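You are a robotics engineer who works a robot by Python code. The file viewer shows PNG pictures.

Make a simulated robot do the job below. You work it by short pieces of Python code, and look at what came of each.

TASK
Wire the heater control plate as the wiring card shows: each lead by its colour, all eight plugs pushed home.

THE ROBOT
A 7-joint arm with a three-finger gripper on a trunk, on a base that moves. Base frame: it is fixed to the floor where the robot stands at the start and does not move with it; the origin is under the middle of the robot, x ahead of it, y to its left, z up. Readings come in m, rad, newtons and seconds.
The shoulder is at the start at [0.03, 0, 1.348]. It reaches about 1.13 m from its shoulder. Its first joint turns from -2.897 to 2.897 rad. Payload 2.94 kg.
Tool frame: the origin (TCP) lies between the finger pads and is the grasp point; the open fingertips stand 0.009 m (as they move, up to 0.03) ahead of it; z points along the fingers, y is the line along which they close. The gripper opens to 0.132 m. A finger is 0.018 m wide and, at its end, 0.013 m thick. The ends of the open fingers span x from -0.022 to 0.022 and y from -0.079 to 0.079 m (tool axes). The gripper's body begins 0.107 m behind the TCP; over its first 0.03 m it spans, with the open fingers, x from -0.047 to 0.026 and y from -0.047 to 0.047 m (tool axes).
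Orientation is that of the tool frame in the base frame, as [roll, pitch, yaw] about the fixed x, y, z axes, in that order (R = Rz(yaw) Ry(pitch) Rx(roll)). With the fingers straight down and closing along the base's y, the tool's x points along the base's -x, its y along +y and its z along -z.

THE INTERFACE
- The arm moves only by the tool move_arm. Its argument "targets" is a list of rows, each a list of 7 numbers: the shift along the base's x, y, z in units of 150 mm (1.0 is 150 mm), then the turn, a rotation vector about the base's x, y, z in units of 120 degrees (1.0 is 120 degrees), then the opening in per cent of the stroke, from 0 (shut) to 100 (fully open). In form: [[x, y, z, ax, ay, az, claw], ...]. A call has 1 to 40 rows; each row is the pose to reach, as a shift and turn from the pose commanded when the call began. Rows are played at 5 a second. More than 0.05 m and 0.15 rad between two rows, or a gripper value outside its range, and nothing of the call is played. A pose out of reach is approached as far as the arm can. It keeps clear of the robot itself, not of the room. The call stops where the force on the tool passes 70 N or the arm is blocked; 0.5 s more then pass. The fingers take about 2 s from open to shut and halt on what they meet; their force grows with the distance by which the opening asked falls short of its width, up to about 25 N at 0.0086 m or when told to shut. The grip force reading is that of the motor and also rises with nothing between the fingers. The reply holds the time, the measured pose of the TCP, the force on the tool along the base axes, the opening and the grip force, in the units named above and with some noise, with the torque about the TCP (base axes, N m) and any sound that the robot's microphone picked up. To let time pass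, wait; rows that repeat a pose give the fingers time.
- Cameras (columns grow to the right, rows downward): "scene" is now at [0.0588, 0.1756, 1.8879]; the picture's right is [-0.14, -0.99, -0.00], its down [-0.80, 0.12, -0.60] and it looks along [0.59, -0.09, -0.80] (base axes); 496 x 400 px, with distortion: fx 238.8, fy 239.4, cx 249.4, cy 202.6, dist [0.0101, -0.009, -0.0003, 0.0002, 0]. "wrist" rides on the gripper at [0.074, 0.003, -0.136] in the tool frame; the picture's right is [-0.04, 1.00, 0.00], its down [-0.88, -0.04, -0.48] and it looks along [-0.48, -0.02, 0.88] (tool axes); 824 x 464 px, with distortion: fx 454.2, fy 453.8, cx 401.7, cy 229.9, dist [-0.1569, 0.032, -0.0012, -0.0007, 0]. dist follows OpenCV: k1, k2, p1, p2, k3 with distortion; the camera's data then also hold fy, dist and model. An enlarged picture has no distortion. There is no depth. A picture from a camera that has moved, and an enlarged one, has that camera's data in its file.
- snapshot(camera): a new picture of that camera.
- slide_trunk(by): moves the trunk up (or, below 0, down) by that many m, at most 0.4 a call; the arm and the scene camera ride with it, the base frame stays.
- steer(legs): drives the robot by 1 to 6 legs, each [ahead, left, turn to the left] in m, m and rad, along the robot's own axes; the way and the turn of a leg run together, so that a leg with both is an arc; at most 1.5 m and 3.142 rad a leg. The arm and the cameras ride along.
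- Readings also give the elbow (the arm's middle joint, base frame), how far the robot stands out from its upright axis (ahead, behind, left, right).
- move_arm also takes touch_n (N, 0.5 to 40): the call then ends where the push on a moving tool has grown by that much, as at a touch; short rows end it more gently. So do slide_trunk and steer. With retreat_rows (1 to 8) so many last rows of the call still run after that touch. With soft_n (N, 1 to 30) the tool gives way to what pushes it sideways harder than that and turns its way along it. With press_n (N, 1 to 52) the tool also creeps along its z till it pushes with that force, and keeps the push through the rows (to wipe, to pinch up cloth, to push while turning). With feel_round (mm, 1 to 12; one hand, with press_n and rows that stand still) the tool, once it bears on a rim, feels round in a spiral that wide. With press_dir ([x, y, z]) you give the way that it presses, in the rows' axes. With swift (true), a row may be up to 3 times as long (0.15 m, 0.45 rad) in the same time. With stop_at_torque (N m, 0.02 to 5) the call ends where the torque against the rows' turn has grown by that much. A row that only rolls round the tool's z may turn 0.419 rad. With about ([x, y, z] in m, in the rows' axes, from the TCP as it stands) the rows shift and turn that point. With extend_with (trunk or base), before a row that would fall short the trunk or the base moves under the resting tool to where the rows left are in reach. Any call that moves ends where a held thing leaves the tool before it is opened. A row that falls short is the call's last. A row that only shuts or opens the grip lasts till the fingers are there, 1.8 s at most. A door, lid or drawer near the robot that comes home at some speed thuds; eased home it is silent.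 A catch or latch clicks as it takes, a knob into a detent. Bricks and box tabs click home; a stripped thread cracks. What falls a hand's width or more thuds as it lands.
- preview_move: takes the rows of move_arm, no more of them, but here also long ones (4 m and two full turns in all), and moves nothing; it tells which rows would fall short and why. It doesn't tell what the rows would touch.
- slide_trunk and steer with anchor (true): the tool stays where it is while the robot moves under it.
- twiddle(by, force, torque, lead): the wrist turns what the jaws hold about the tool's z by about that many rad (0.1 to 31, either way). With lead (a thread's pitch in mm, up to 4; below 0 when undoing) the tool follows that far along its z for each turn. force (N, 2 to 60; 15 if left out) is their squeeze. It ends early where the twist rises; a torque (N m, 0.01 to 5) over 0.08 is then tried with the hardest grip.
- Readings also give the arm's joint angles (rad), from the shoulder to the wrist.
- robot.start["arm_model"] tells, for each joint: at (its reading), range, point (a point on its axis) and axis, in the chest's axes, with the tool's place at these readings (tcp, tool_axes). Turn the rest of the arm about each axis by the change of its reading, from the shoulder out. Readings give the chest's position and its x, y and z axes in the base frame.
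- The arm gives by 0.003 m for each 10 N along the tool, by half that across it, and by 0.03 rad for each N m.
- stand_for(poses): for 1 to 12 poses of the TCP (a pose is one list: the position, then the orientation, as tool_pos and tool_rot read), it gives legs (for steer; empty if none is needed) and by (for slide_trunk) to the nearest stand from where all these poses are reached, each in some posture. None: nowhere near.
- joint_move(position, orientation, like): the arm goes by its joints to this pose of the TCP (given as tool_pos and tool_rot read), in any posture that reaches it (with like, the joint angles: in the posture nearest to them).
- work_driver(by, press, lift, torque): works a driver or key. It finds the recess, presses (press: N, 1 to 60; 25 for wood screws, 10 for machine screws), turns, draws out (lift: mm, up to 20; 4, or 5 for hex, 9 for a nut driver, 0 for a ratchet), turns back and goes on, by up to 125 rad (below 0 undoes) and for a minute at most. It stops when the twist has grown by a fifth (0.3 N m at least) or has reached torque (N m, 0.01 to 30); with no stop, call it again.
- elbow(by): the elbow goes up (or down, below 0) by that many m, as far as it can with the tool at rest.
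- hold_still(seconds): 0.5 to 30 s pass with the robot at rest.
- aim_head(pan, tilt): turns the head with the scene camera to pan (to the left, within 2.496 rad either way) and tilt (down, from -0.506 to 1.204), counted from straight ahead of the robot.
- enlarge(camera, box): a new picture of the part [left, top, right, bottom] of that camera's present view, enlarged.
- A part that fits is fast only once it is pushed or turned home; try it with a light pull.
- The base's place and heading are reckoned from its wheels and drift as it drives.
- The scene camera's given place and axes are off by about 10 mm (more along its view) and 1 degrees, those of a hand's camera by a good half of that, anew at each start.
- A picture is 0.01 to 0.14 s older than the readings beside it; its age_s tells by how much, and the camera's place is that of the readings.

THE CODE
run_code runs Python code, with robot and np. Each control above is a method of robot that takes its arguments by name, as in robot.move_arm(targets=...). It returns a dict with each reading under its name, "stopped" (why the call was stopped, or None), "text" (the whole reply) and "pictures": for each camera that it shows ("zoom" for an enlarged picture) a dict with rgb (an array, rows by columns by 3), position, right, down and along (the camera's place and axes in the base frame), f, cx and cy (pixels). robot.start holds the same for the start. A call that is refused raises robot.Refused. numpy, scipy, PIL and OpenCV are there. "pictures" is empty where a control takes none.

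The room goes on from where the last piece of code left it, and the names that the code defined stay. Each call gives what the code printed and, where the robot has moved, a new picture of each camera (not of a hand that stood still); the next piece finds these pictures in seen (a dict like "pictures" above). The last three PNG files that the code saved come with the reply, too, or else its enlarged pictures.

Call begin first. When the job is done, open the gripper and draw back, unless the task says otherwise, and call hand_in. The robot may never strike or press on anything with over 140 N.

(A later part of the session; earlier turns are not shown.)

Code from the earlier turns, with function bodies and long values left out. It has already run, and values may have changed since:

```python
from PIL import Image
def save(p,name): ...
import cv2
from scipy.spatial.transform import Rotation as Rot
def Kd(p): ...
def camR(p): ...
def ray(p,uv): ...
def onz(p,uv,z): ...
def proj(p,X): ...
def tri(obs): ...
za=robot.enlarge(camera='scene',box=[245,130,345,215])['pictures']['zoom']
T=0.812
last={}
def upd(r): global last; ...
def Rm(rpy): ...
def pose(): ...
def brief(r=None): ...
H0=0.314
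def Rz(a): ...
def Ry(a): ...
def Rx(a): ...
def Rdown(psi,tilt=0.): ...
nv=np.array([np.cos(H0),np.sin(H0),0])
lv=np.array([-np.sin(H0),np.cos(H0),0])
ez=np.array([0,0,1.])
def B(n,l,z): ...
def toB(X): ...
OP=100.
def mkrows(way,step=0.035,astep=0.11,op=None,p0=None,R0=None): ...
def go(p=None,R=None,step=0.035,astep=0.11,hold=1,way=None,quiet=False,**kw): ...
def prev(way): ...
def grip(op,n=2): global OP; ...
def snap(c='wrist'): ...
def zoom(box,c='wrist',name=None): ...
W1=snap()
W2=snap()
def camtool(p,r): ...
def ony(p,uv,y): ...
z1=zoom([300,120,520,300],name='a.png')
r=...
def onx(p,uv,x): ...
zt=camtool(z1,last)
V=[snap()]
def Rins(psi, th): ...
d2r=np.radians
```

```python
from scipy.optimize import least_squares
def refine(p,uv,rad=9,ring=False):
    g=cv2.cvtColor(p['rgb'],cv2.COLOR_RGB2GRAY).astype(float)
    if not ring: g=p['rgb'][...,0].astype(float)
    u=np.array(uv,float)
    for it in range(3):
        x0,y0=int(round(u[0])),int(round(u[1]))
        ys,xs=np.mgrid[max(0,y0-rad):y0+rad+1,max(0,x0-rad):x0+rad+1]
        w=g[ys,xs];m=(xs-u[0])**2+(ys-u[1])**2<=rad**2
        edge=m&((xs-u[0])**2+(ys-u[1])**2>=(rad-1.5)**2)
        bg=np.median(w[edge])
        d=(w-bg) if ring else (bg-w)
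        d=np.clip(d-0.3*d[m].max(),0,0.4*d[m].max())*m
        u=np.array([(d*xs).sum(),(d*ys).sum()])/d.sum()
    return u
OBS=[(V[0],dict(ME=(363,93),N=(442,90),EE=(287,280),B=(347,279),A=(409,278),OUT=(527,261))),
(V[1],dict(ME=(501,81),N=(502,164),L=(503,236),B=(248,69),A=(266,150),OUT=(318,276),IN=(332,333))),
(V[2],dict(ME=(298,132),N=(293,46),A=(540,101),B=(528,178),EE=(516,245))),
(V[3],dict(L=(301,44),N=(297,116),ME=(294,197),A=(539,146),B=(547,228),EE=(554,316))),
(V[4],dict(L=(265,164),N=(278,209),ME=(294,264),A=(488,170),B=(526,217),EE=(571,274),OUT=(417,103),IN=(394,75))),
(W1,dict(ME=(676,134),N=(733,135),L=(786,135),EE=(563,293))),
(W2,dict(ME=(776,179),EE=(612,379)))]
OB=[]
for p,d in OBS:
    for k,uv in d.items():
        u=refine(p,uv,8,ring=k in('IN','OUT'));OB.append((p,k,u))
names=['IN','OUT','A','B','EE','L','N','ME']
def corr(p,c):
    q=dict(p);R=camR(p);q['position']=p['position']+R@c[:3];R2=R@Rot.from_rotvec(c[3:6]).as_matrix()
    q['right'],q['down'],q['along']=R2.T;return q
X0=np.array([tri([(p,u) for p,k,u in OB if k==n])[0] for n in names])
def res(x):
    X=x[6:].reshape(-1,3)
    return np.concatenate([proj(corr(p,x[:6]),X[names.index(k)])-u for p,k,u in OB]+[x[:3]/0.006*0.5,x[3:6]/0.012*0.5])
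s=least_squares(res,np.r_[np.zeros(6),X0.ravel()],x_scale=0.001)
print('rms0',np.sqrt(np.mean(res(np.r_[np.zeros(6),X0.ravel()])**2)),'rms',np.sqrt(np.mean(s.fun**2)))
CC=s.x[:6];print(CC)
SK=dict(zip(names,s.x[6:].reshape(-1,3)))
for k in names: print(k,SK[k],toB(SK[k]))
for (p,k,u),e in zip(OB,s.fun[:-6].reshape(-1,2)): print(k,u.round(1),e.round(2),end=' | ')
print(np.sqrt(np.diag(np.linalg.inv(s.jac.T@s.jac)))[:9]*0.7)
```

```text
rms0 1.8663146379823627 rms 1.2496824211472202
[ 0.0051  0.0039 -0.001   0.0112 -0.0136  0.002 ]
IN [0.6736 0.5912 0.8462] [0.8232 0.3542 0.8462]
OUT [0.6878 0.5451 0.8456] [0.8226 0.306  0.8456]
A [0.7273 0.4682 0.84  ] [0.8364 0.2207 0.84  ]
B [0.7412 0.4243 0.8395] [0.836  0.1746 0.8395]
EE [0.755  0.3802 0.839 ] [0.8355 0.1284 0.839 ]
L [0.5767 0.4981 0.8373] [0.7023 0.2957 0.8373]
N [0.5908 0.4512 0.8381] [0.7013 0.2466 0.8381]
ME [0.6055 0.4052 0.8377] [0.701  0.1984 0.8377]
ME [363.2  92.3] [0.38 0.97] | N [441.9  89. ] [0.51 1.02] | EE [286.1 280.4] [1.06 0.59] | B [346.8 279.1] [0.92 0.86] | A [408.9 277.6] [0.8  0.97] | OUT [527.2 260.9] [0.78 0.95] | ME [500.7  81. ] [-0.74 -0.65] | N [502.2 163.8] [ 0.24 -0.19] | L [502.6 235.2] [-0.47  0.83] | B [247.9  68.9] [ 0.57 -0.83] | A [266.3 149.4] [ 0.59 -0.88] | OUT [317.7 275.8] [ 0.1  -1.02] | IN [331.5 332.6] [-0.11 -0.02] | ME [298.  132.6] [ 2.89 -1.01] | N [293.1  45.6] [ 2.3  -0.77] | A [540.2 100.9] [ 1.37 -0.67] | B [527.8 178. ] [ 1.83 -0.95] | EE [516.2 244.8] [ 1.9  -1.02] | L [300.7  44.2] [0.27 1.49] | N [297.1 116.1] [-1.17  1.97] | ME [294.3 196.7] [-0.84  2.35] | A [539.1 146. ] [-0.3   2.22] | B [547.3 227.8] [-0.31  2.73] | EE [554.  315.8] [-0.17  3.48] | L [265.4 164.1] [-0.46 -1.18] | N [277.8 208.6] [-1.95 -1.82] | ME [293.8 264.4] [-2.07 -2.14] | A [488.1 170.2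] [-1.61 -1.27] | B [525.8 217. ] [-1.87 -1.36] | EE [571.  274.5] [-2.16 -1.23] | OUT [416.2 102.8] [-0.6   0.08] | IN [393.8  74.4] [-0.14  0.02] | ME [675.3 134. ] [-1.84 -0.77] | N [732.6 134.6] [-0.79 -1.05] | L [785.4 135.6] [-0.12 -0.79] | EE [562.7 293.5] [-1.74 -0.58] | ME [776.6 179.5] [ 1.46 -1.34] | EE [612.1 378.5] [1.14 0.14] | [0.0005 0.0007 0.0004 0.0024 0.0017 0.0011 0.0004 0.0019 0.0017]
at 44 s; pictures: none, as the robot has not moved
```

```python
AM=robot.start['arm_model']
def fk(q,chest=None):
    chest=chest or last
    C=np.array(chest['chest axes']).T;c=np.array(chest['chest position'])
    R=np.eye(3);t=np.zeros(3);pts=[]
    for i in range(7):
        p=np.array(AM['point'][i]);a=np.array(AM['axis'][i]);a/=np.linalg.norm(a)
        pts.append(C@(R@p+t)+c)
        Ri=Rot.from_rotvec(a*(q[i]-AM['at'][i])).as_matrix()
        t=R@(p-Ri@p)+t;R=R@Ri
    return C@(R@np.array(AM['tcp'])+t)+c,C@R@np.array(AM['tool_axes']).T,np.array(pts)
p,R,pts=fk(last['joint angles']);print(p,last['tool_pos'],Rot.from_matrix(R).as_euler('xyz'),last['tool_rot']);print(np.array([toB(x) for x in pts]))
Sa=snap('scene')
print('card bl',toB(onz(corr(W1,CC),(122,201),T)),'foot back',toB(onz(corr(W1,CC),(174,362),T)),'red',toB(onz(corr(W1,CC),(166,397),T+.006)))
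X,e=tri([(za,(57,132)),(Sa,(404,202))]);print('card top left',toB(X),e)
go(way=[(B(0.72,0.13,0.98),Rins(H0+1.4,d2r(40))),(B(0.66,0.0,1.0),Rins(H0+1.57,d2r(90)))])
r=upd(robot.aim_head(pan=-0.05,tilt=1.1))
```

```text
[0.6613 0.3521 0.9221] [0.6635, 0.3522, 0.9193] [ 3.1341 -1.2241  1.5187] [-3.14, -1.223, 1.509]
[[ 0.2372  0.0514  1.1702]
 [ 0.2375  0.0515  1.3482]
 [ 0.3692  0.0018  1.5218]
 [ 0.5581 -0.0701  1.4174]
 [ 0.6122 -0.0909  1.2916]
 [ 0.6456 -0.104   1.0132]
 [ 0.6696 -0.0427  0.9893]]
card bl [ 0.7466 -0.239   0.812 ] foot back [ 0.9307 -0.2478  0.812 ] red [ 0.9784 -0.2714  0.818 ]
card top left [ 0.9412 -0.2869  1.01  ] [0.0016, 0.0016]
t 47.3 pos [0.6269, 0.2004, 1.0015] rot [-3.131, 0.0, 1.883] F [0.0, 0.3, 0.0] Tq [0.03, -0.01, -0.01] op 0.1315 gf 0.1 stop None
    ["joints allow a turn about the tool's z of: [1.571, -4.363]"]
at 48 s; pictures: scene, wrist
```

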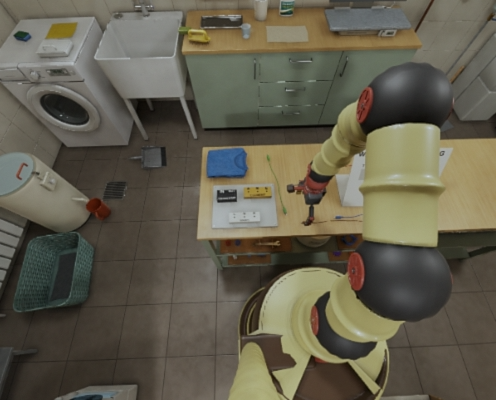

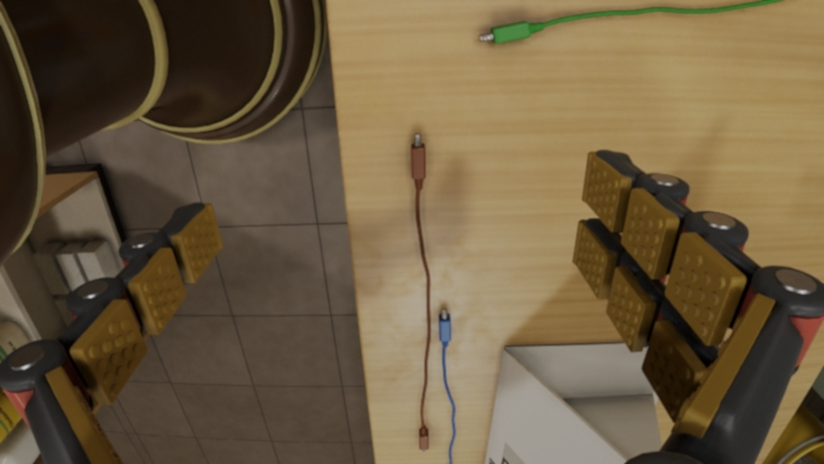

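```python
grip(10)
Rg=Rins(H0+1.57,d2r(90))
go(B(0.76,-0.06,0.86),Rg)
go(B(0.76,-0.06,0.825),Rg,step=0.002,touch_n=2.5,hold=0)
print(last['text'])
upd(robot.hold_still(seconds=0.5));brief()
Wtouch=snap()
```

```text
t 50.6 pos [0.6271, 0.2007, 1.0012] rot [-3.14, 0.004, 1.883] F [0.4, 0.2, 0.2] Tq [0.01, 0.01, -0.01] op 0.0133 gf 0.1 stop None
    ['mean force: [-0.08, 0.07, -0.16]', "joints allow a turn about the tool's z of: [1.571, -4.363]"]
t 53.1 pos [0.7433, 0.18, 0.8576] rot [-3.139, -0.006, 1.884] F [0.1, -0.5, 0.1] Tq [-0.03, -0.02, -0.01] op 0.0137 gf 0.1 stop None
    ["joints allow a turn about the tool's z of: [1.571, -4.363]"]
t 57.2 pos [0.7408, 0.1771, 0.8295] rot [-3.138, -0.002, 1.887] F [-0.9, -0.6, -0.1] Tq [0.01, 0.02, 0.0] op 0.0137 gf 0.1 stop stopped in row 17: the force on the tool changed by as much as was asked; the commanded pose now lies on the row's line, as far along as the tool got
    ["joints allow a turn about the tool's z of: [1.571, -4.363]", "stopped in row 17: the force on the tool changed by as much as was asked; the commanded pose now lies on the row's line, as far along as the tool got"]
time_s: 57.2
tool_pos: [0.7408, 0.1771, 0.8295]
tool_rot: [-3.138, -0.002, 1.887]
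ft_force: [-0.9, -0.6, -0.1]
wrist_torque: [0.01, 0.02, 0.0]
opening: 0.0137
grasp_force: 0.1
joint angles: [0.213, 0.773, 0.705, 1.396, 0.007, 0.267, 1.349]
elbow: [0.5883, 0.1598, 1.49]
joints allow a turn about the tool's z of: [1.571, -4.363]
trunk travel left (down, up): [-0.412, 0.128]
robot x, y, heading: [0.1794, 0.1142, 0.314]
stands out: [0.613, 0.3, 0.271, 0.27]
chest position: [0.1868, 0.1134, 1.3482]
chest axes: [[0.9505, 0.3107, -0.0056], [-0.3107, 0.9505, 0.0001], [0.0054, 0.0016, 1.0]]
head pan, tilt: [-0.051, 1.098]
stopped in row 17: the force on the tool changed by as much as was asked; the commanded pose now lies on the row's line, as far along as the tool got
t 57.8 pos [0.7407, 0.177, 0.8296] rot [-3.138, -0.002, 1.887] F [0.3, -0.6, -0.1] Tq [-0.04, 0.04, 0.02] op 0.0134 gf 0.0 stop None
    ['mean force: [0.06, 0.23, 0.1]']
at 58 s; pictures: scene, wrist
```

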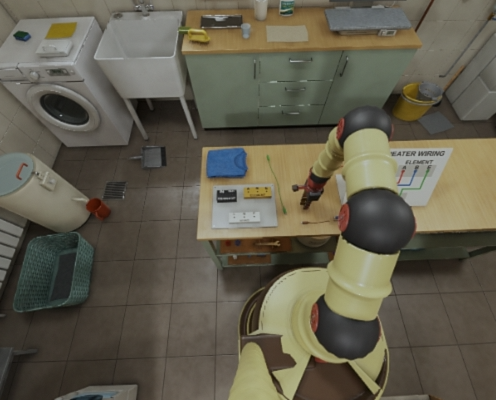

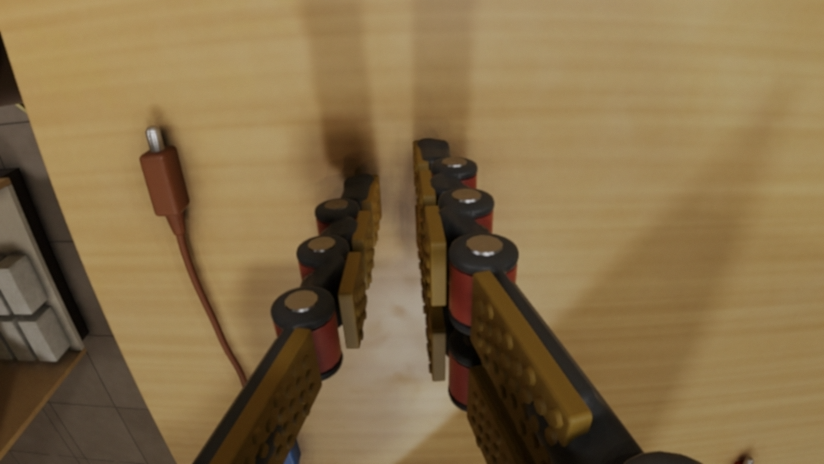

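```python
def rel(d,rv=(0,0,0),n=1,hold=2,quiet=False,**kw):
    d=np.array(d,float);rv=np.array(rv,float)
    rows=[[float(x) for x in list(d*i/n/0.15)+list(rv*i/n/np.radians(120))+[OP]] for i in range(1,n+1)]
    rows+=[rows[-1]]*hold
    upd(robot.move_arm(targets=rows,**kw))
    if not quiet: brief()
    return last
print([k for k in last.keys()])
for i in range(3):
    rel([0,0,-0.0008],hold=4)
    if last.get('mean force',[0,0,0])[2]>4: break
```

```text
['stopped', 'text', 'time_s', 'tool_pos', 'tool_rot', 'ft_force', 'mean force', 'wrist_torque', 'opening', 'grasp_force', 'joint angles', 'elbow', 'trunk travel left (down, up)', 'robot x, y, heading', 'stands out', 'chest position', 'chest axes', 'head pan, tilt', 'pictures']
t 58.8 pos [0.7407, 0.1771, 0.8293] rot [-3.138, -0.002, 1.887] F [-0.2, 0.1, 1.3] Tq [0.0, -0.03, 0.0] op 0.0134 gf 0.0 stop None
    ['mean force: [-0.2, 0.09, 1.25]', "joints allow a turn about the tool's z of: [1.571, -4.363]"]
t 59.9 pos [0.7408, 0.1771, 0.8292] rot [-3.14, -0.002, 1.887] F [-0.5, 0.1, 4.5] Tq [-0.03, -0.05, 0.03] op 0.0134 gf 0.0 stop None
    ['mean force: [-0.46, 0.37, 4.43]', "joints allow a turn about the tool's z of: [1.571, -4.363]"]
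at 60 s; pictures: scene, wrist
```

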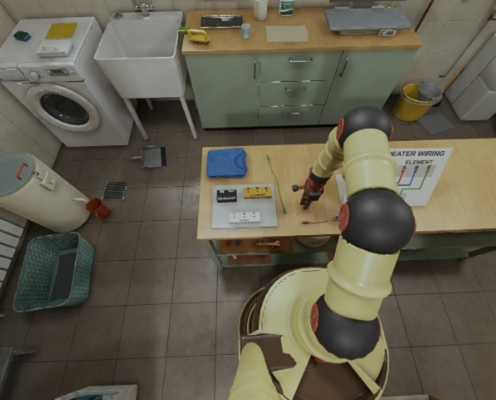

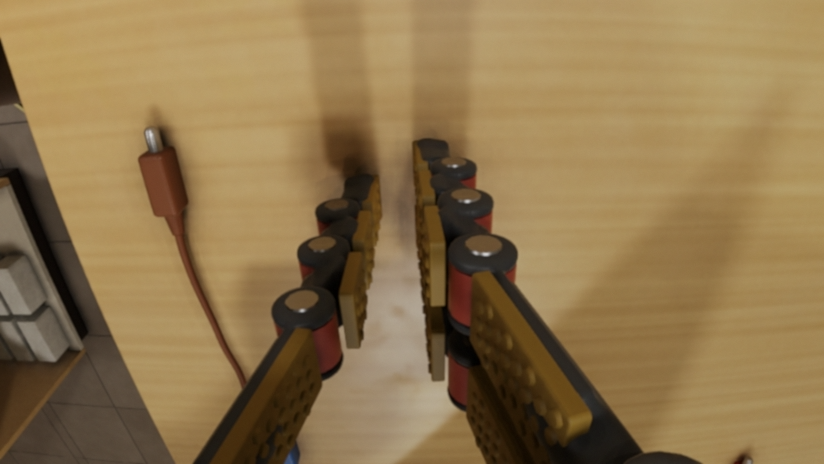

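```python
def csnap(): return corr(snap(),CC)
def czoom(box,name=None): return corr(zoom(box,name=name),CC)
def zat(X,half=45,name=None,p=None):
    u=proj(p or csnap(),X);hw=half*824/464
    x0=min(max(0,u[0]-hw),824-2*hw);y0=min(max(0,u[1]-half),464-2*half)
    return czoom([x0,y0,x0+2*hw,y0+2*half],name)
Wt=camtool(corr(Wtouch,CC),last);print(Wt['position'],Wt['along'])
for n,uv,y in [('L tip +x',(211,204),-.066),('L tip -x',(221,246),-.066),('R1 tip +x',(590,153),.066),('R1 tip -x',(584,196),.066),('R2 tip +x',(580,221),.066),('R2 tip -x',(574,259),.066)]:
    print(n,ony(Wt,uv,y))
zt=dict(z1);zt.update({k:Wt[k] for k in('position','right','down','along')})
for n,uv,x in [('R1tip',(420,57),.0213),('Ltip+x',(333,143),.009),('Ltip-x',(340,250),-.008)]: print(n,onx(zt,uv,x))
Za=czoom([90,115,250,235],'a.png')
rel([0,0,0.05],n=2)
go(B(0.67,-0.04,0.88),Rg)
Zb=zat(B(0.669,-0.045,0.812),name='b.png')
```

```text
[ 0.0705  0.0092 -0.1389] [-0.464  -0.0363  0.8851]
L tip +x [ 0.0073 -0.066   0.0077]
L tip -x [-0.01   -0.066   0.0069]
R1 tip +x [ 0.0233  0.066  -0.0004]
R1 tip -x [ 0.0079  0.066  -0.0001]
R2 tip +x [-0.0018  0.066   0.0004]
R2 tip -x [-0.0175  0.066   0.0007]
R1tip [0.0213 0.0088 0.026 ]
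Ltip+x [ 0.009  -0.0049  0.0243]
Ltip-x [-0.008  -0.0049  0.0219]
t 61.1 pos [0.7413, 0.1804, 0.8772] rot [-3.138, -0.002, 1.887] F [0.1, -0.1, -0.9] Tq [-0.02, 0.02, -0.01] op 0.0133 gf 0.1 stop None
    ['mean force: [-0.32, 0.12, 0.78]', "joints allow a turn about the tool's z of: [1.571, -4.363]"]
t 62.5 pos [0.6504, 0.1647, 0.8802] rot [3.14, -0.001, 1.889] F [0.2, -0.4, 0.7] Tq [0.03, 0.01, -0.01] op 0.0133 gf 0.1 stop None
    ["joints allow a turn about the tool's z of: [1.571, -4.363]"]
at 63 s; pictures: scene, wrist, a.png, b.png
```

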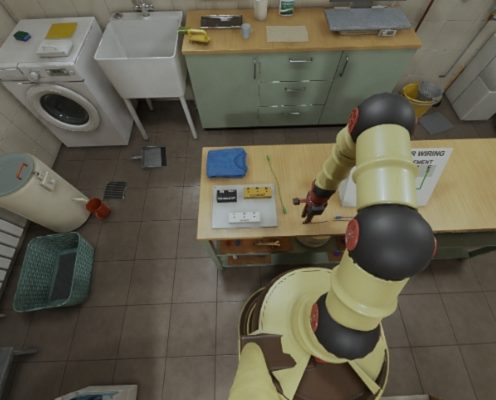

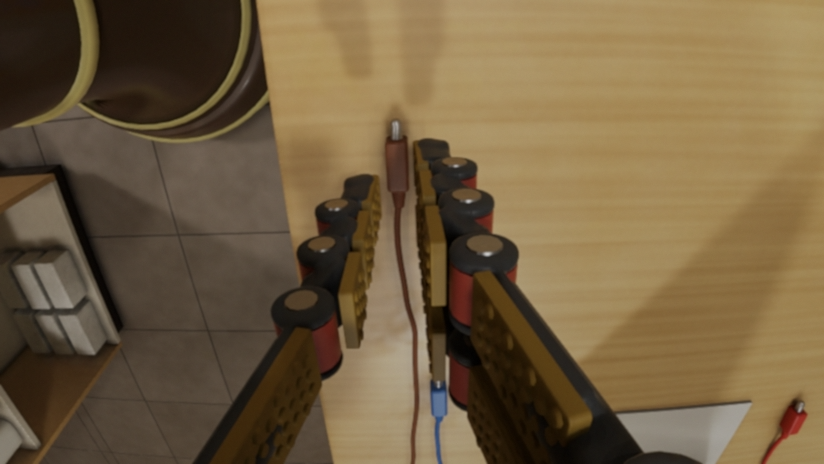

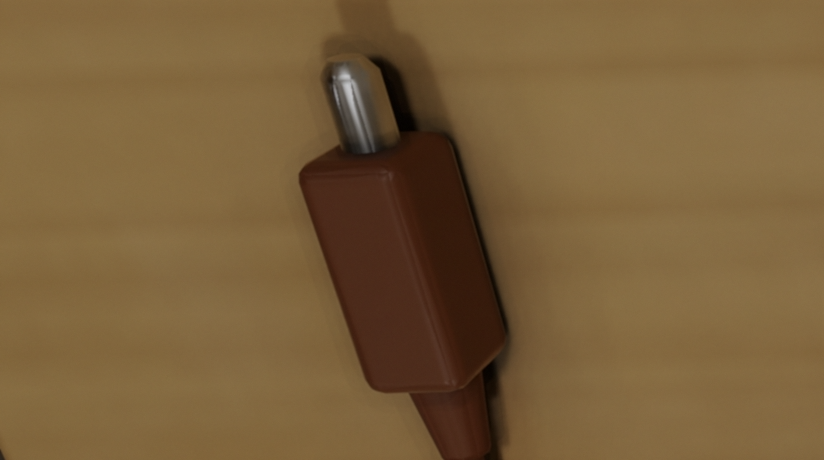

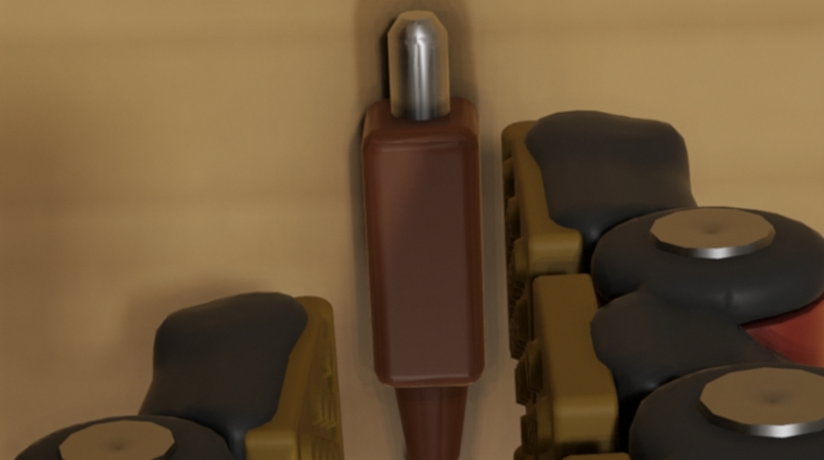

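```python
cs=[tri([(Za,a),(Zb,b)]) for a,b in [((302,174),(366,143)),((390,172),(478,141)),((370,388),(378,385)),((457,390),(482,384)),((347,60),(416,16))]]
for X,e in cs: print(toB(X),e)
top=np.mean([c[0][2] for c in cs[:4]])
for zz in (0.802,0.804,0.806): print(zz,toB(onz(Za,(452,137),zz)),toB(onz(Za,(508,345),zz)))
print(toB(onz(Zb,(390,80),top-.006)),toB(onz(Zb,(449,80),top-.006)))
print(toB(onz(Zb,(363,150),top-.001)),toB(onz(Zb,(481,150),top-.001)))
```

```text
[ 0.6653 -0.0355  0.8143] [0.0004, 0.0004]
[ 0.6757 -0.0351  0.8166] [0.0004, 0.0004]
[ 0.6649 -0.0595  0.8148] [0.0003, 0.0003]
[ 0.6751 -0.0594  0.816 ] [0.0004, 0.0004]
[ 0.6704 -0.0254  0.8091] [0.0006, 0.0006]
0.802 [ 0.6746 -0.0363  0.802 ] [ 0.6739 -0.0609  0.802 ]
0.804 [ 0.6757 -0.0358  0.804 ] [ 0.6751 -0.06    0.804 ]
0.806 [ 0.6769 -0.0352  0.806 ] [ 0.6762 -0.0592  0.806 ]
[ 0.6676 -0.0306  0.8094] [ 0.6732 -0.0309  0.8094]
[ 0.665  -0.0357  0.8144] [ 0.6759 -0.0362  0.8144]
at 63 s; pictures: none, as the robot has not moved
```

```python
for n,uv,y in [('L tip +x',(211,204),-.064),('L tip -x',(221,246),-.064),('R1 tip +x',(590,153),.068),('R1 tip -x',(584,196),.068),('R2 tip +x',(580,221),.068),('R2 tip -x',(574,259),.068)]:
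    print(n,ony(Wt,uv,y))
TZ=0.8045
GOFF=np.array([0.0,0.002,0.025])   # tip-line centre in the tool frame (as the corrected camera sees it)
def grasp_pose(S,d,th=d2r(12),a0=-0.0215,h0=0.0005,zs=TZ):
    d=np.array([d[0],d[1],0.]);d/=np.linalg.norm(d)
    R=Rins(np.arctan2(-d[1],-d[0]),np.pi/2+th)
    tip=np.array([S[0],S[1],zs+h0+0.022*np.sin(th)])+a0*d
    return tip-R@GOFF,R
def plug_from(z,front,rear,zs=TZ):
    F=onz(z,front,zs+0.011);Rr=onz(z,rear,zs+0.011);d=F-Rr;L=np.linalg.norm(d);d/=L
    S=(F+Rr)/2+d*0.012
    print('len',round(L,4),'S',toB(S),'dir deg',np.degrees(np.arctan2(d@lv,d@nv)));return S,d
S,d=plug_from(Zb,(422,141),(430,385))
pg,Rg=grasp_pose(S,d)
grip(22)
prev([(pg+[0,0,0.025],Rg)])
```

```text
L tip +x [ 0.009  -0.064   0.0038]
L tip -x [-0.0078 -0.064   0.003 ]
R1 tip +x [0.0216 0.068  0.0045]
R1 tip -x [0.0057 0.068  0.0048]
R2 tip +x [-0.0043  0.068   0.0053]
R2 tip -x [-0.0206  0.068   0.0056]
len 0.0243 S [ 0.6705 -0.0349  0.8155] dir deg 88.72983456387419
t 63.7 pos [0.65, 0.1648, 0.8803] rot [-3.141, -0.001, 1.889] F [0.0, 0.6, 0.1] Tq [0.03, 0.0, 0.02] op 0.0296 gf 0.0 stop None
    ['mean force: [-0.02, 0.06, -0.02]', "joints allow a turn about the tool's z of: [1.571, -4.363]"]
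every row is in reach
at 64 s; pictures: scene, wrist
```

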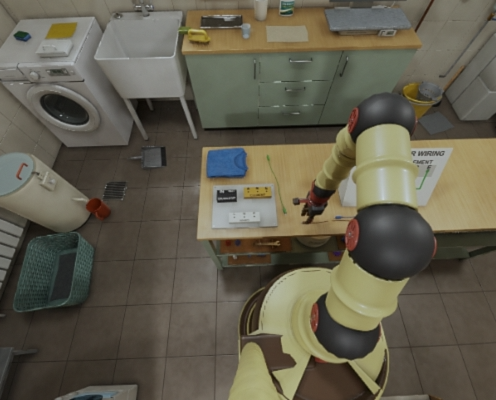

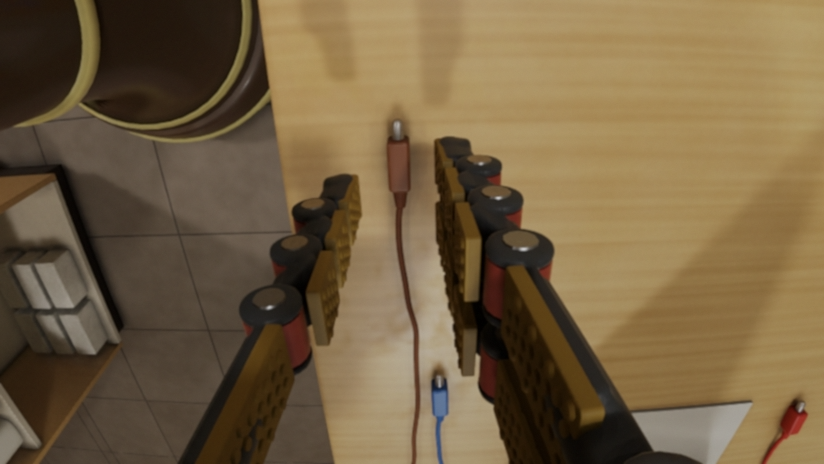

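```python
def err(p,R):
    pp,RR=pose();return p-pp,Rot.from_matrix(R@RR.T).as_rotvec()
def settle(p,R,tol=0.0004,atol=0.005,it=3):
    for i in range(it):
        e,rv=err(p,R)
        if np.linalg.norm(e)<tol and np.linalg.norm(rv)<atol: break
        rel(e,rv,hold=2,quiet=True)
    e,rv=err(p,R);print('settled',e*1000,np.degrees(rv))
go(pg+[0,0,0.02],Rg,step=0.015,astep=0.06,hold=2)
settle(pg+[0,0,0.02],Rg)
Z=zat(S-d*0.012,half=50,name='a.png')
print(proj(Z,S),proj(Z,S-d*0.024))
```

```text
Traceback (most recent call last):
  File "code19", line 10, in <module>
    go(pg+[0,0,0.02],Rg,step=0.015,astep=0.06,hold=2)
    ~~^^^^^^^^^^^^^^^^^^^^^^^^^^^^^^^^^^^^^^^^^^^^^^^
  File "code6", line 26, in go
    assert len(rows)<=40,len(rows)
           ^^^^^^^^^^^^^
AssertionError: 54
at 64 s; pictures: none, as the robot has not moved
```

```python
Rl=Rins(H0+1.57,d2r(90))
grip(60)
go(way=[(B(0.72,-0.04,0.98),Rl),(B(0.92,-0.08,1.0),Rins(H0+1.57,d2r(105)))]);print(last['joint angles'])
Ra=csnap()
Sb=zoom([320,130,420,210],c='scene',name='a.png')
```

```text
t 65.3 pos [0.6499, 0.1651, 0.8802] rot [3.137, -0.001, 1.888] F [-0.2, 0.5, 0.6] Tq [0.0, -0.04, 0.02] op 0.0788 gf 0.0 stop None
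    ['mean force: [0.15, -0.17, -0.04]', "joints allow a turn about the tool's z of: [1.571, -4.363]"]
t 68.6 pos [0.9006, 0.2065, 0.9991] rot [-3.137, 0.264, 1.879] F [0.6, -0.5, -0.1] Tq [-0.02, 0.02, -0.01] op 0.0788 gf 0.1 stop None
    ["joints allow a turn about the tool's z of: [1.222, -4.712]"]
[0.093, 0.747, 0.492, 1.176, -0.394, 0.742, 1.78]
at 69 s; pictures: scene, wrist, a.png
```

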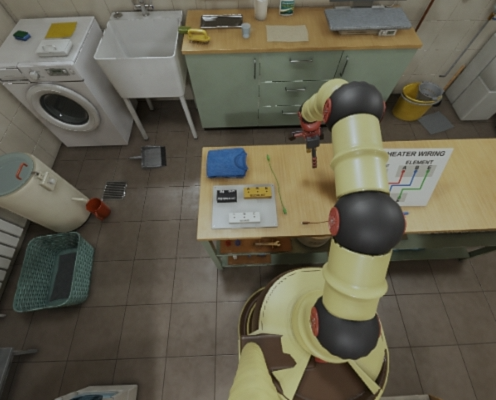

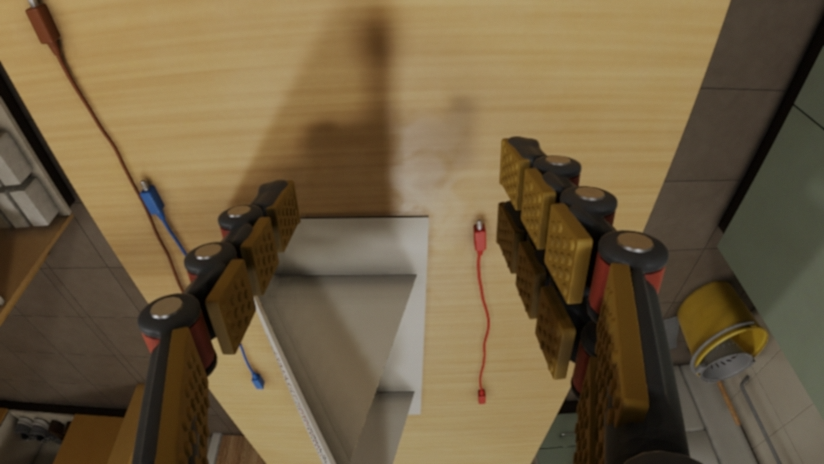

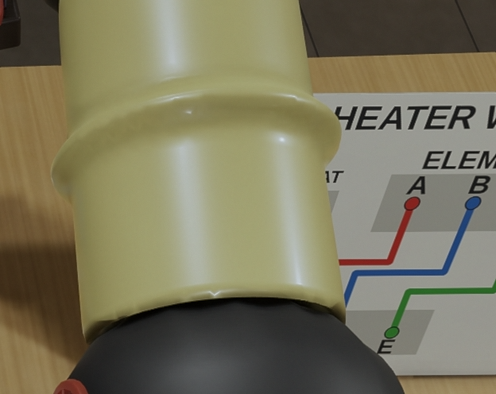

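```python
def onl(p,uv,l):
    o,v=ray(p,uv);return o+v*(l-o@lv)/(v@lv)
c1=onz(za,(105,374),TZ);c3=onz(za,(41,262),TZ);print(toB(c1),toB(c3))
print('top',toB(onl(za,(57,132),toB(c3)[1])), toB(onl(Sa,(404,202),-0.25)))
fb=onz(Ra,(428,217),TZ);print('foot back',toB(fb),'other',toB(onz(Ra,(421,414),TZ)))
print('edge',toB(onl(Ra,(256,298),toB(fb)[1])),toB(onl(Ra,(326,463),toB(fb)[1])))
print('red',toB(onz(Ra,(480,238),TZ+.006)),toB(onz(Ra,(482,396),TZ+.006)),'far edge',toB(onz(Ra,(640,235),TZ)))
Zr=zat(onz(Ra,(480,238),TZ+.006),half=40,name='a.png')
```

```text
[ 0.7448 -0.2548  0.8045] [ 0.9338 -0.2642  0.8045]
top [ 0.8968 -0.2642  1.0587] [ 0.8954 -0.25    1.0668]
foot back [ 0.938  -0.2489  0.8045] other [ 0.9208 -0.6581  0.8045]
edge [ 0.7982 -0.2489  0.8931] [ 0.8694 -0.2489  1.0216]
red [ 0.9861 -0.2725  0.8105] [ 1.0106 -0.5918  0.8105] far edge [ 1.148  -0.2839  0.8045]
at 69 s; pictures: a.png
```

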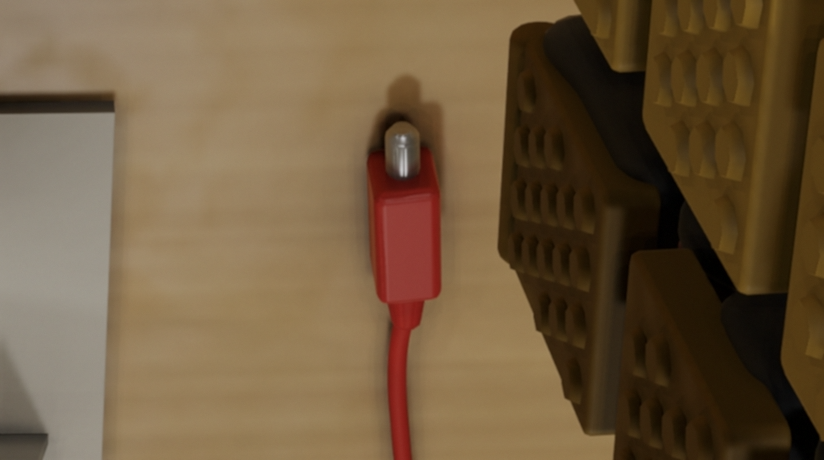

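```python
S,d=plug_from(Zr,(406,196),(410,300))
def grasp_back(S,d,th,ac=-0.012,h0=0.001,zs=TZ):
    # camera on the pin side, hand leaning to the pin side
    d=np.array([d[0],d[1],0.]);d/=np.linalg.norm(d)
    R=Rins(np.arctan2(d[1],d[0]),np.pi/2+th)
    tip=np.array([S[0],S[1],zs+h0+0.022*np.sin(th)])+(ac-0.006)*d
    return tip-R@GOFF,R
pg,Rg=grasp_back(S,d,d2r(22))
print(toB(pg))
prev([(B(0.985,-0.12,0.90),Rg),(pg+[0,0,0.03],Rg),(pg,Rg)])
```

```text
len 0.024 S [ 0.9848 -0.2603  0.8155] dir deg 94.99891528393725
[ 0.9836 -0.2691  0.8369]
every row is in reach
at 69 s; pictures: scene, wrist
```

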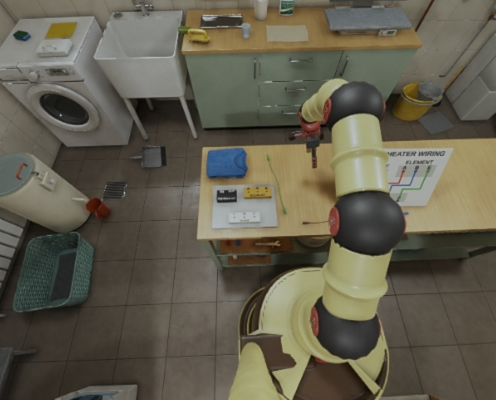

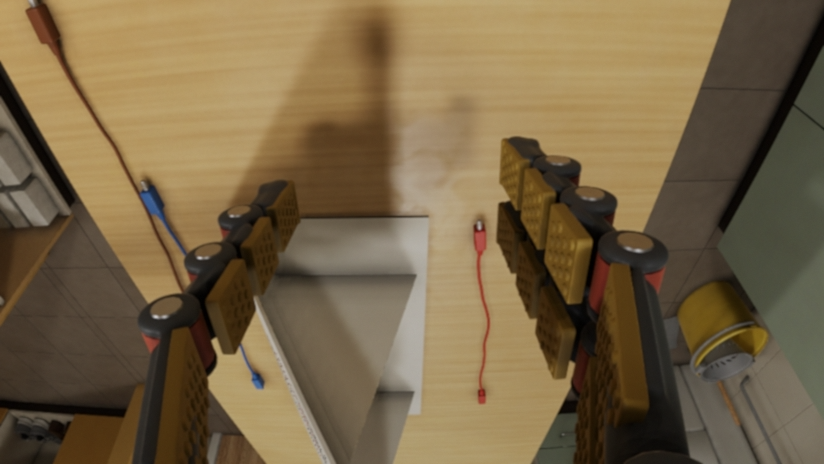

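```python
def cardgap():
    p,R,pts=fk(last['joint angles']);chain=list(pts[2:])+[p-0.11*R[:,2]]
    cp=[B(0.75+0.145*s,l,TZ+0.262*s) for s in np.linspace(0,1,15) for l in np.linspace(-0.66,-0.245,22)]
    cp=np.array(cp);m=9
    for a,b in zip(chain[:-1],chain[1:]):
        for t in np.linspace(0,1,12): m=min(m,np.linalg.norm(cp-(a+(b-a)*t),axis=1).min())
    print('axis-to-card',round(m,3),'q',last['joint angles']);return m
grip(22)
go(B(0.985,-0.14,0.89),Rg);cardgap()
go(B(0.984,-0.22,0.87),Rg,step=0.015);cardgap()
```

```text
t 70.4 pos [0.9011, 0.2083, 0.9992] rot [3.141, 0.264, 1.879] F [-0.4, -0.3, 0.3] Tq [-0.03, 0.02, -0.03] op 0.029 gf 0.2 stop None
    ['mean force: [-0.22, 0.01, -0.01]', "joints allow a turn about the tool's z of: [1.222, -4.712]"]
t 72.0 pos [0.979, 0.1695, 0.8909] rot [-3.139, 0.385, 1.969] F [0.3, -0.8, -0.4] Tq [0.01, 0.02, 0.01] op 0.029 gf 0.1 stop None
    ["joints allow a turn about the tool's z of: [1.222, -4.712]"]
axis-to-card 0.181 q [0.126, 1.108, 0.417, 0.859, -0.564, 0.752, 1.78]
t 74.6 pos [1.0028, 0.0976, 0.8693] rot [-3.139, 0.385, 1.976] F [0.0, 0.2, -0.9] Tq [-0.03, 0.02, -0.01] op 0.029 gf 0.0 stop None
    ["joints allow a turn about the tool's z of: [1.396, -4.712]"]
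axis-to-card 0.127 q [0.227, 1.192, 0.38, 0.789, -0.56, 0.731, 1.667]
at 75 s; pictures: scene, wrist
```

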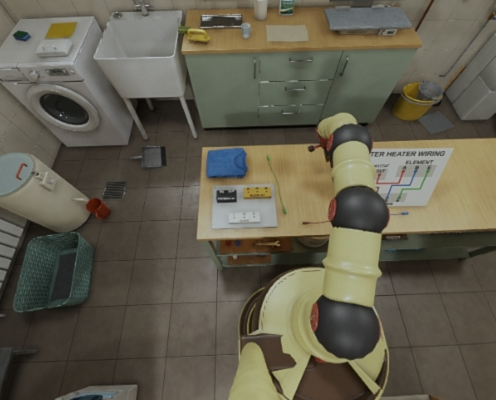

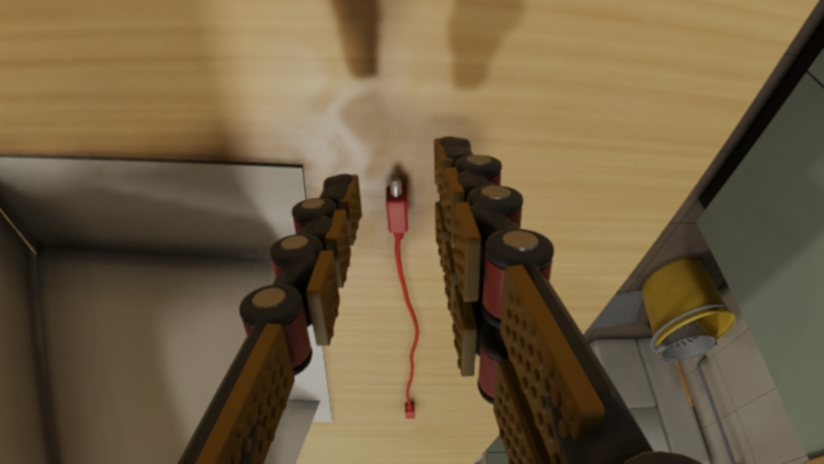

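```python
go(pg+[0,0,0.012],Rg,step=0.008,touch_n=4);cardgap()
Z=zat(S-d*0.012,half=50,name='a.png');print(proj(Z,S),proj(Z,S-d*0.024))
```

```text
t 77.2 pos [1.0182, 0.0463, 0.849] rot [3.139, 0.38, 1.975] F [-0.3, -0.1, 0.0] Tq [0.0, 0.01, 0.01] op 0.029 gf 0.0 stop None
    ["joints allow a turn about the tool's z of: [1.396, -4.538]"]
axis-to-card 0.096 q [0.295, 1.285, 0.335, 0.712, -0.541, 0.728, 1.583]
[404.8607 121.5088] [419.1434 330.3433]
at 77 s; pictures: scene, wrist, a.png
```

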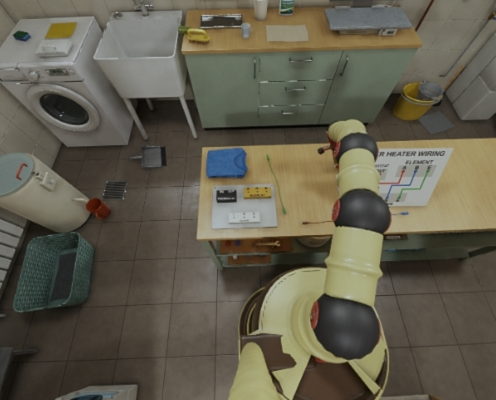

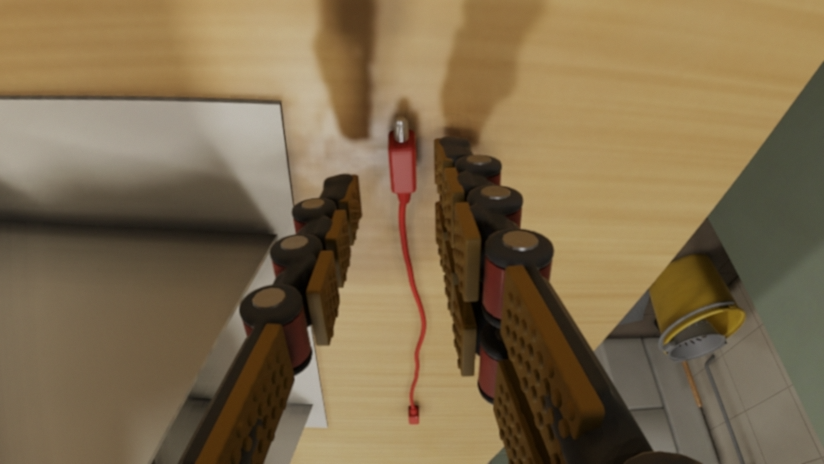

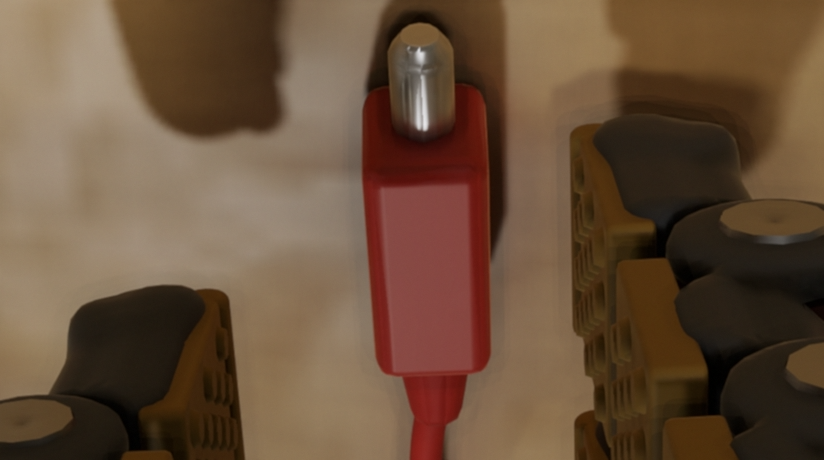

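```python
print(tri([(Z,(427,172)),(Zr,(406,196))]),tri([(Z,(436,374)),(Zr,(410,300))]))
S,d=plug_from(Z,(427,172),(436,374))
pg,Rg=grasp_back(S,d,d2r(22))
go(pg+[0,0,0.008],Rg,step=0.004,hold=2)
go(pg-[0,0,0.008],Rg,step=0.001,touch_n=2.5,hold=0);print(pg)
cardgap()
```

```text
(array([1.0279, 0.0353, 0.7918]), [0.0011, 0.0011]) (array([1.0352, 0.0171, 0.7992]), [0.0018, 0.0018])
len 0.0243 S [ 0.9869 -0.2657  0.8155] dir deg 94.32018192677772
t 78.1 pos [1.0228, 0.0434, 0.8439] rot [3.141, 0.387, 1.961] F [0.5, -0.2, -0.6] Tq [0.01, 0.02, 0.0] op 0.029 gf 0.1 stop None
    ['mean force: [-0.18, -0.09, -0.3]', "joints allow a turn about the tool's z of: [1.396, -4.538]"]
t 81.1 pos [1.0229, 0.045, 0.8365] rot [3.14, 0.387, 1.961] F [-0.7, -0.3, 0.8] Tq [-0.01, 0.01, 0.01] op 0.029 gf 0.0 stop stopped in row 12: the force on the tool changed by as much as was asked; the commanded pose now lies on the row's line, as far along as the tool got
    ["joints allow a turn about the tool's z of: [1.396, -4.538]", "stopped in row 12: the force on the tool changed by as much as was asked; the commanded pose now lies on the row's line, as far along as the tool got"]
[1.0221 0.0433 0.8369]
axis-to-card 0.101 q [0.295, 1.339, 0.314, 0.667, -0.545, 0.745, 1.592]
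at 81 s; pictures: scene, wrist
```

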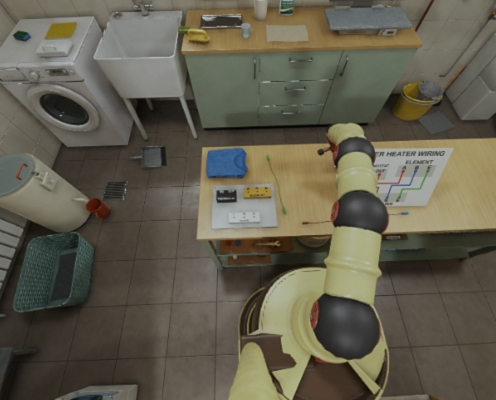

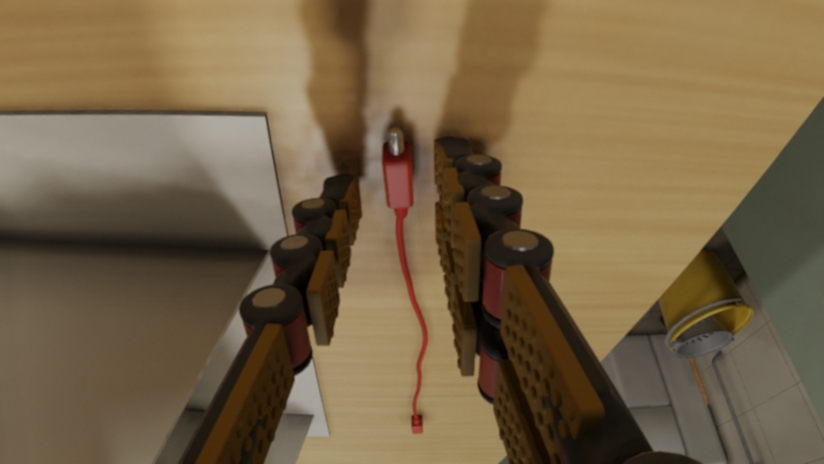

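```python
rel([0,0,0.001])
grip(0,4)
Z=czoom([320,110,480,230],'a.png')
rel(0.012*ez+0.01*lv,n=3)
Z=czoom([320,110,480,230],'b.png')
```

```text
t 81.8 pos [1.0224, 0.0451, 0.8369] rot [3.141, 0.387, 1.961] F [-0.2, 0.4, -0.8] Tq [-0.03, -0.04, 0.01] op 0.029 gf 0.1 stop None
    ['mean force: [0.4, -0.11, 0.47]', "joints allow a turn about the tool's z of: [1.396, -4.538]"]
t 83.6 pos [1.0216, 0.0451, 0.8361] rot [-3.14, 0.384, 1.957] F [-0.1, 0.5, 0.3] Tq [-0.03, -0.02, 0.0] op 0.0108 gf 24.6 stop None
    ['mean force: [0.0, -0.04, -0.04]', "joints allow a turn about the tool's z of: [1.396, -4.538]"]
t 84.7 pos [1.0195, 0.0536, 0.8474] rot [-3.14, 0.386, 1.957] F [-0.4, 0.6, -0.5] Tq [-0.02, -0.01, 0.05] op 0.0108 gf 25.2 stop None
    ['mean force: [0.14, -0.05, -0.12]', "joints allow a turn about the tool's z of: [1.396, -4.538]"]
at 85 s; pictures: scene, wrist, a.png, b.png
```

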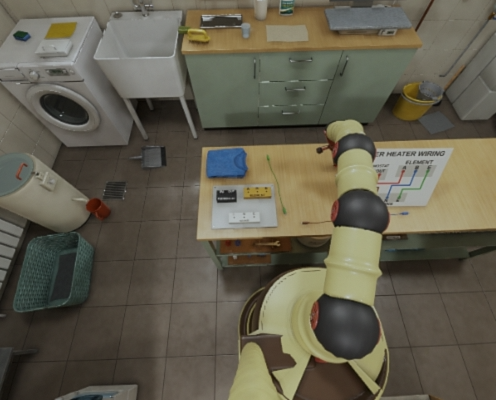

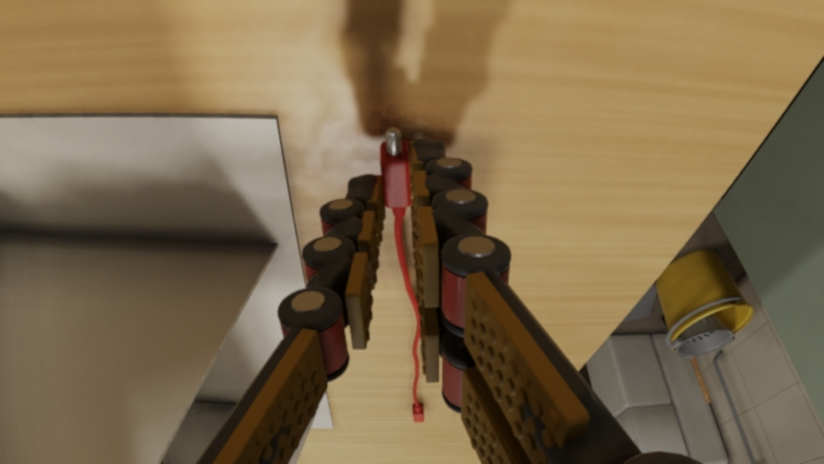

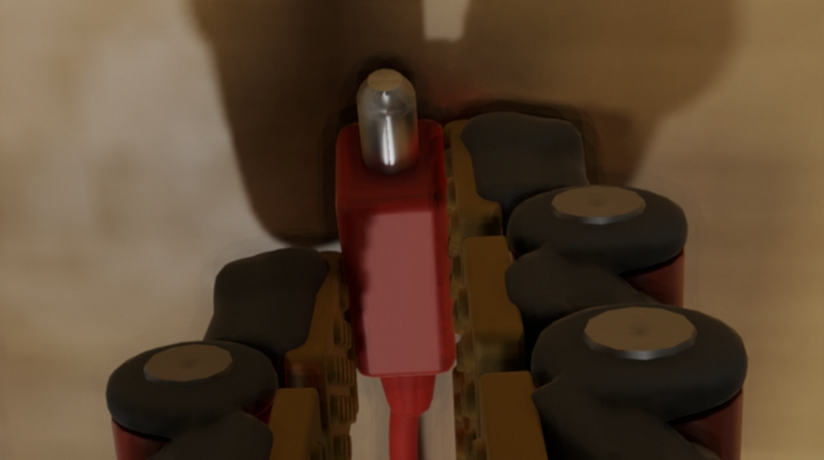

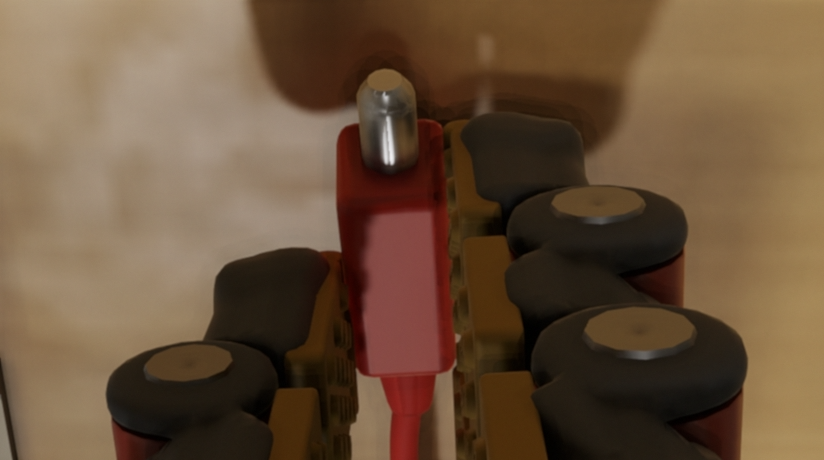

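```python
Rg2=Rins(H0+1.57,d2r(112))
go(way=[(B(0.985,-0.15,0.852),Rg2),(B(0.965,-0.02,0.852),Rg2)],step=0.015)
go(B(0.965,-0.02,0.828),Rg2,step=0.0015,touch_n=2.5,hold=0)
grip(22,3)
rel([0,0,0.07],n=4)
```

```text
t 89.4 pos [0.9219, 0.2795, 0.8531] rot [-3.137, 0.38, 1.888] F [-0.7, -0.8, -0.3] Tq [0.03, 0.0, 0.02] op 0.0112 gf 24.5 stop None
    ["joints allow a turn about the tool's z of: [1.047, -5.061]"]
t 92.5 pos [0.9257, 0.2779, 0.8371] rot [3.139, 0.381, 1.887] F [0.5, 0.7, -0.1] Tq [0.02, 0.01, 0.03] op 0.0112 gf 25.5 stop stopped in row 13: the force on the tool changed by as much as was asked; the commanded pose now lies on the row's line, as far along as the tool got
    ["joints allow a turn about the tool's z of: [1.047, -5.061]", "stopped in row 13: the force on the tool changed by as much as was asked; the commanded pose now lies on the row's line, as far along as the tool got"]
t 94.0 pos [0.926, 0.2779, 0.8372] rot [3.14, 0.383, 1.887] F [-0.1, -0.9, -0.8] Tq [-0.01, 0.01, 0.0] op 0.0288 gf 0.1 stop None
    ['mean force: [-0.09, 0.25, -0.33]', "joints allow a turn about the tool's z of: [1.047, -5.061]"]
t 95.3 pos [0.9265, 0.2766, 0.9068] rot [3.139, 0.381, 1.888] F [-1.0, 0.3, 0.0] Tq [-0.03, 0.01, 0.01] op 0.0288 gf 0.1 stop None
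    ['mean force: [-0.56, -0.04, 0.64]', "joints allow a turn about the tool's z of: [1.047, -4.887]"]
at 95 s; pictures: scene, wrist
```

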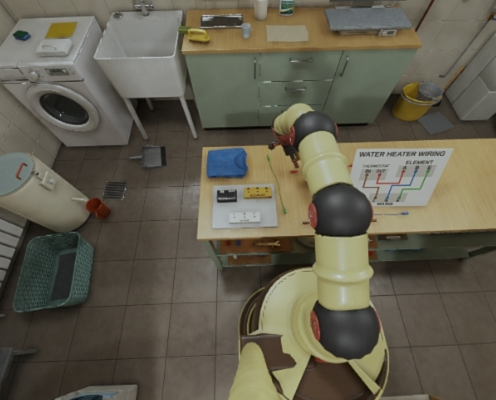

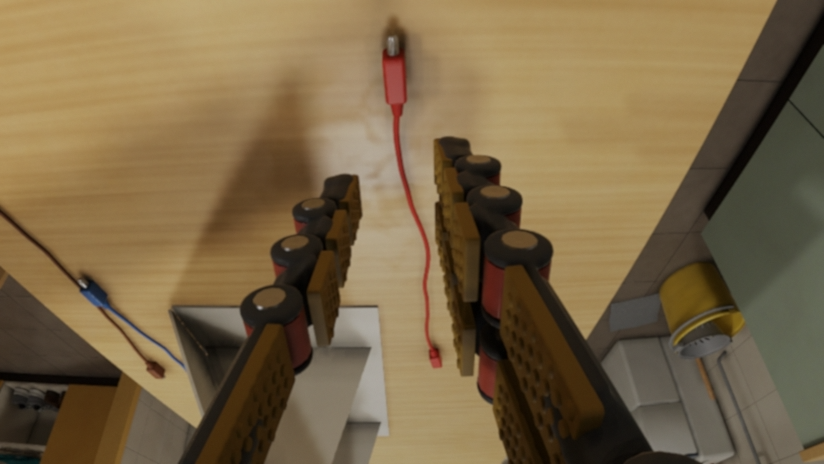

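```python
Z=zat(B(0.967,-0.022,0.812),half=45,name='a.png')
S,d=plug_from(csnap(),(394.5,61),(396,103))
pg,Rg=grasp_pose(S,d)
go(way=[(B(0.95,-0.02,0.91),Rins(H0+1.57+1.0,d2r(95))),(B(0.95,-0.02,0.91),Rins(H0+np.pi+0.6,d2r(90))),(pg+[0,0,0.03],Rg)],astep=0.13,hold=2)
cardgap()
Z=zat(S-d*0.012,half=50,name='b.png');print(proj(Z,S),proj(Z,S-d*0.024))
```

```text
len 0.0233 S [ 0.9681 -0.0102  0.8155] dir deg 88.44787795285173
t 101.9 pos [0.9325, 0.2668, 0.8632] rot [3.14, 0.214, -1.286] F [0.6, 0.5, -0.7] Tq [0.01, -0.02, 0.0] op 0.0288 gf 0.1 stop None
    ['mean force: [0.12, -0.02, 0.06]', "joints allow a turn about the tool's z of: [4.887, -1.047]"]
axis-to-card 0.18 q [0.195, 1.148, 0.382, 0.867, 0.298, 0.796, -1.948]
[418.0297 333.8222] [404.4373 127.018 ]
at 102 s; pictures: scene, wrist, a.png, b.png
```

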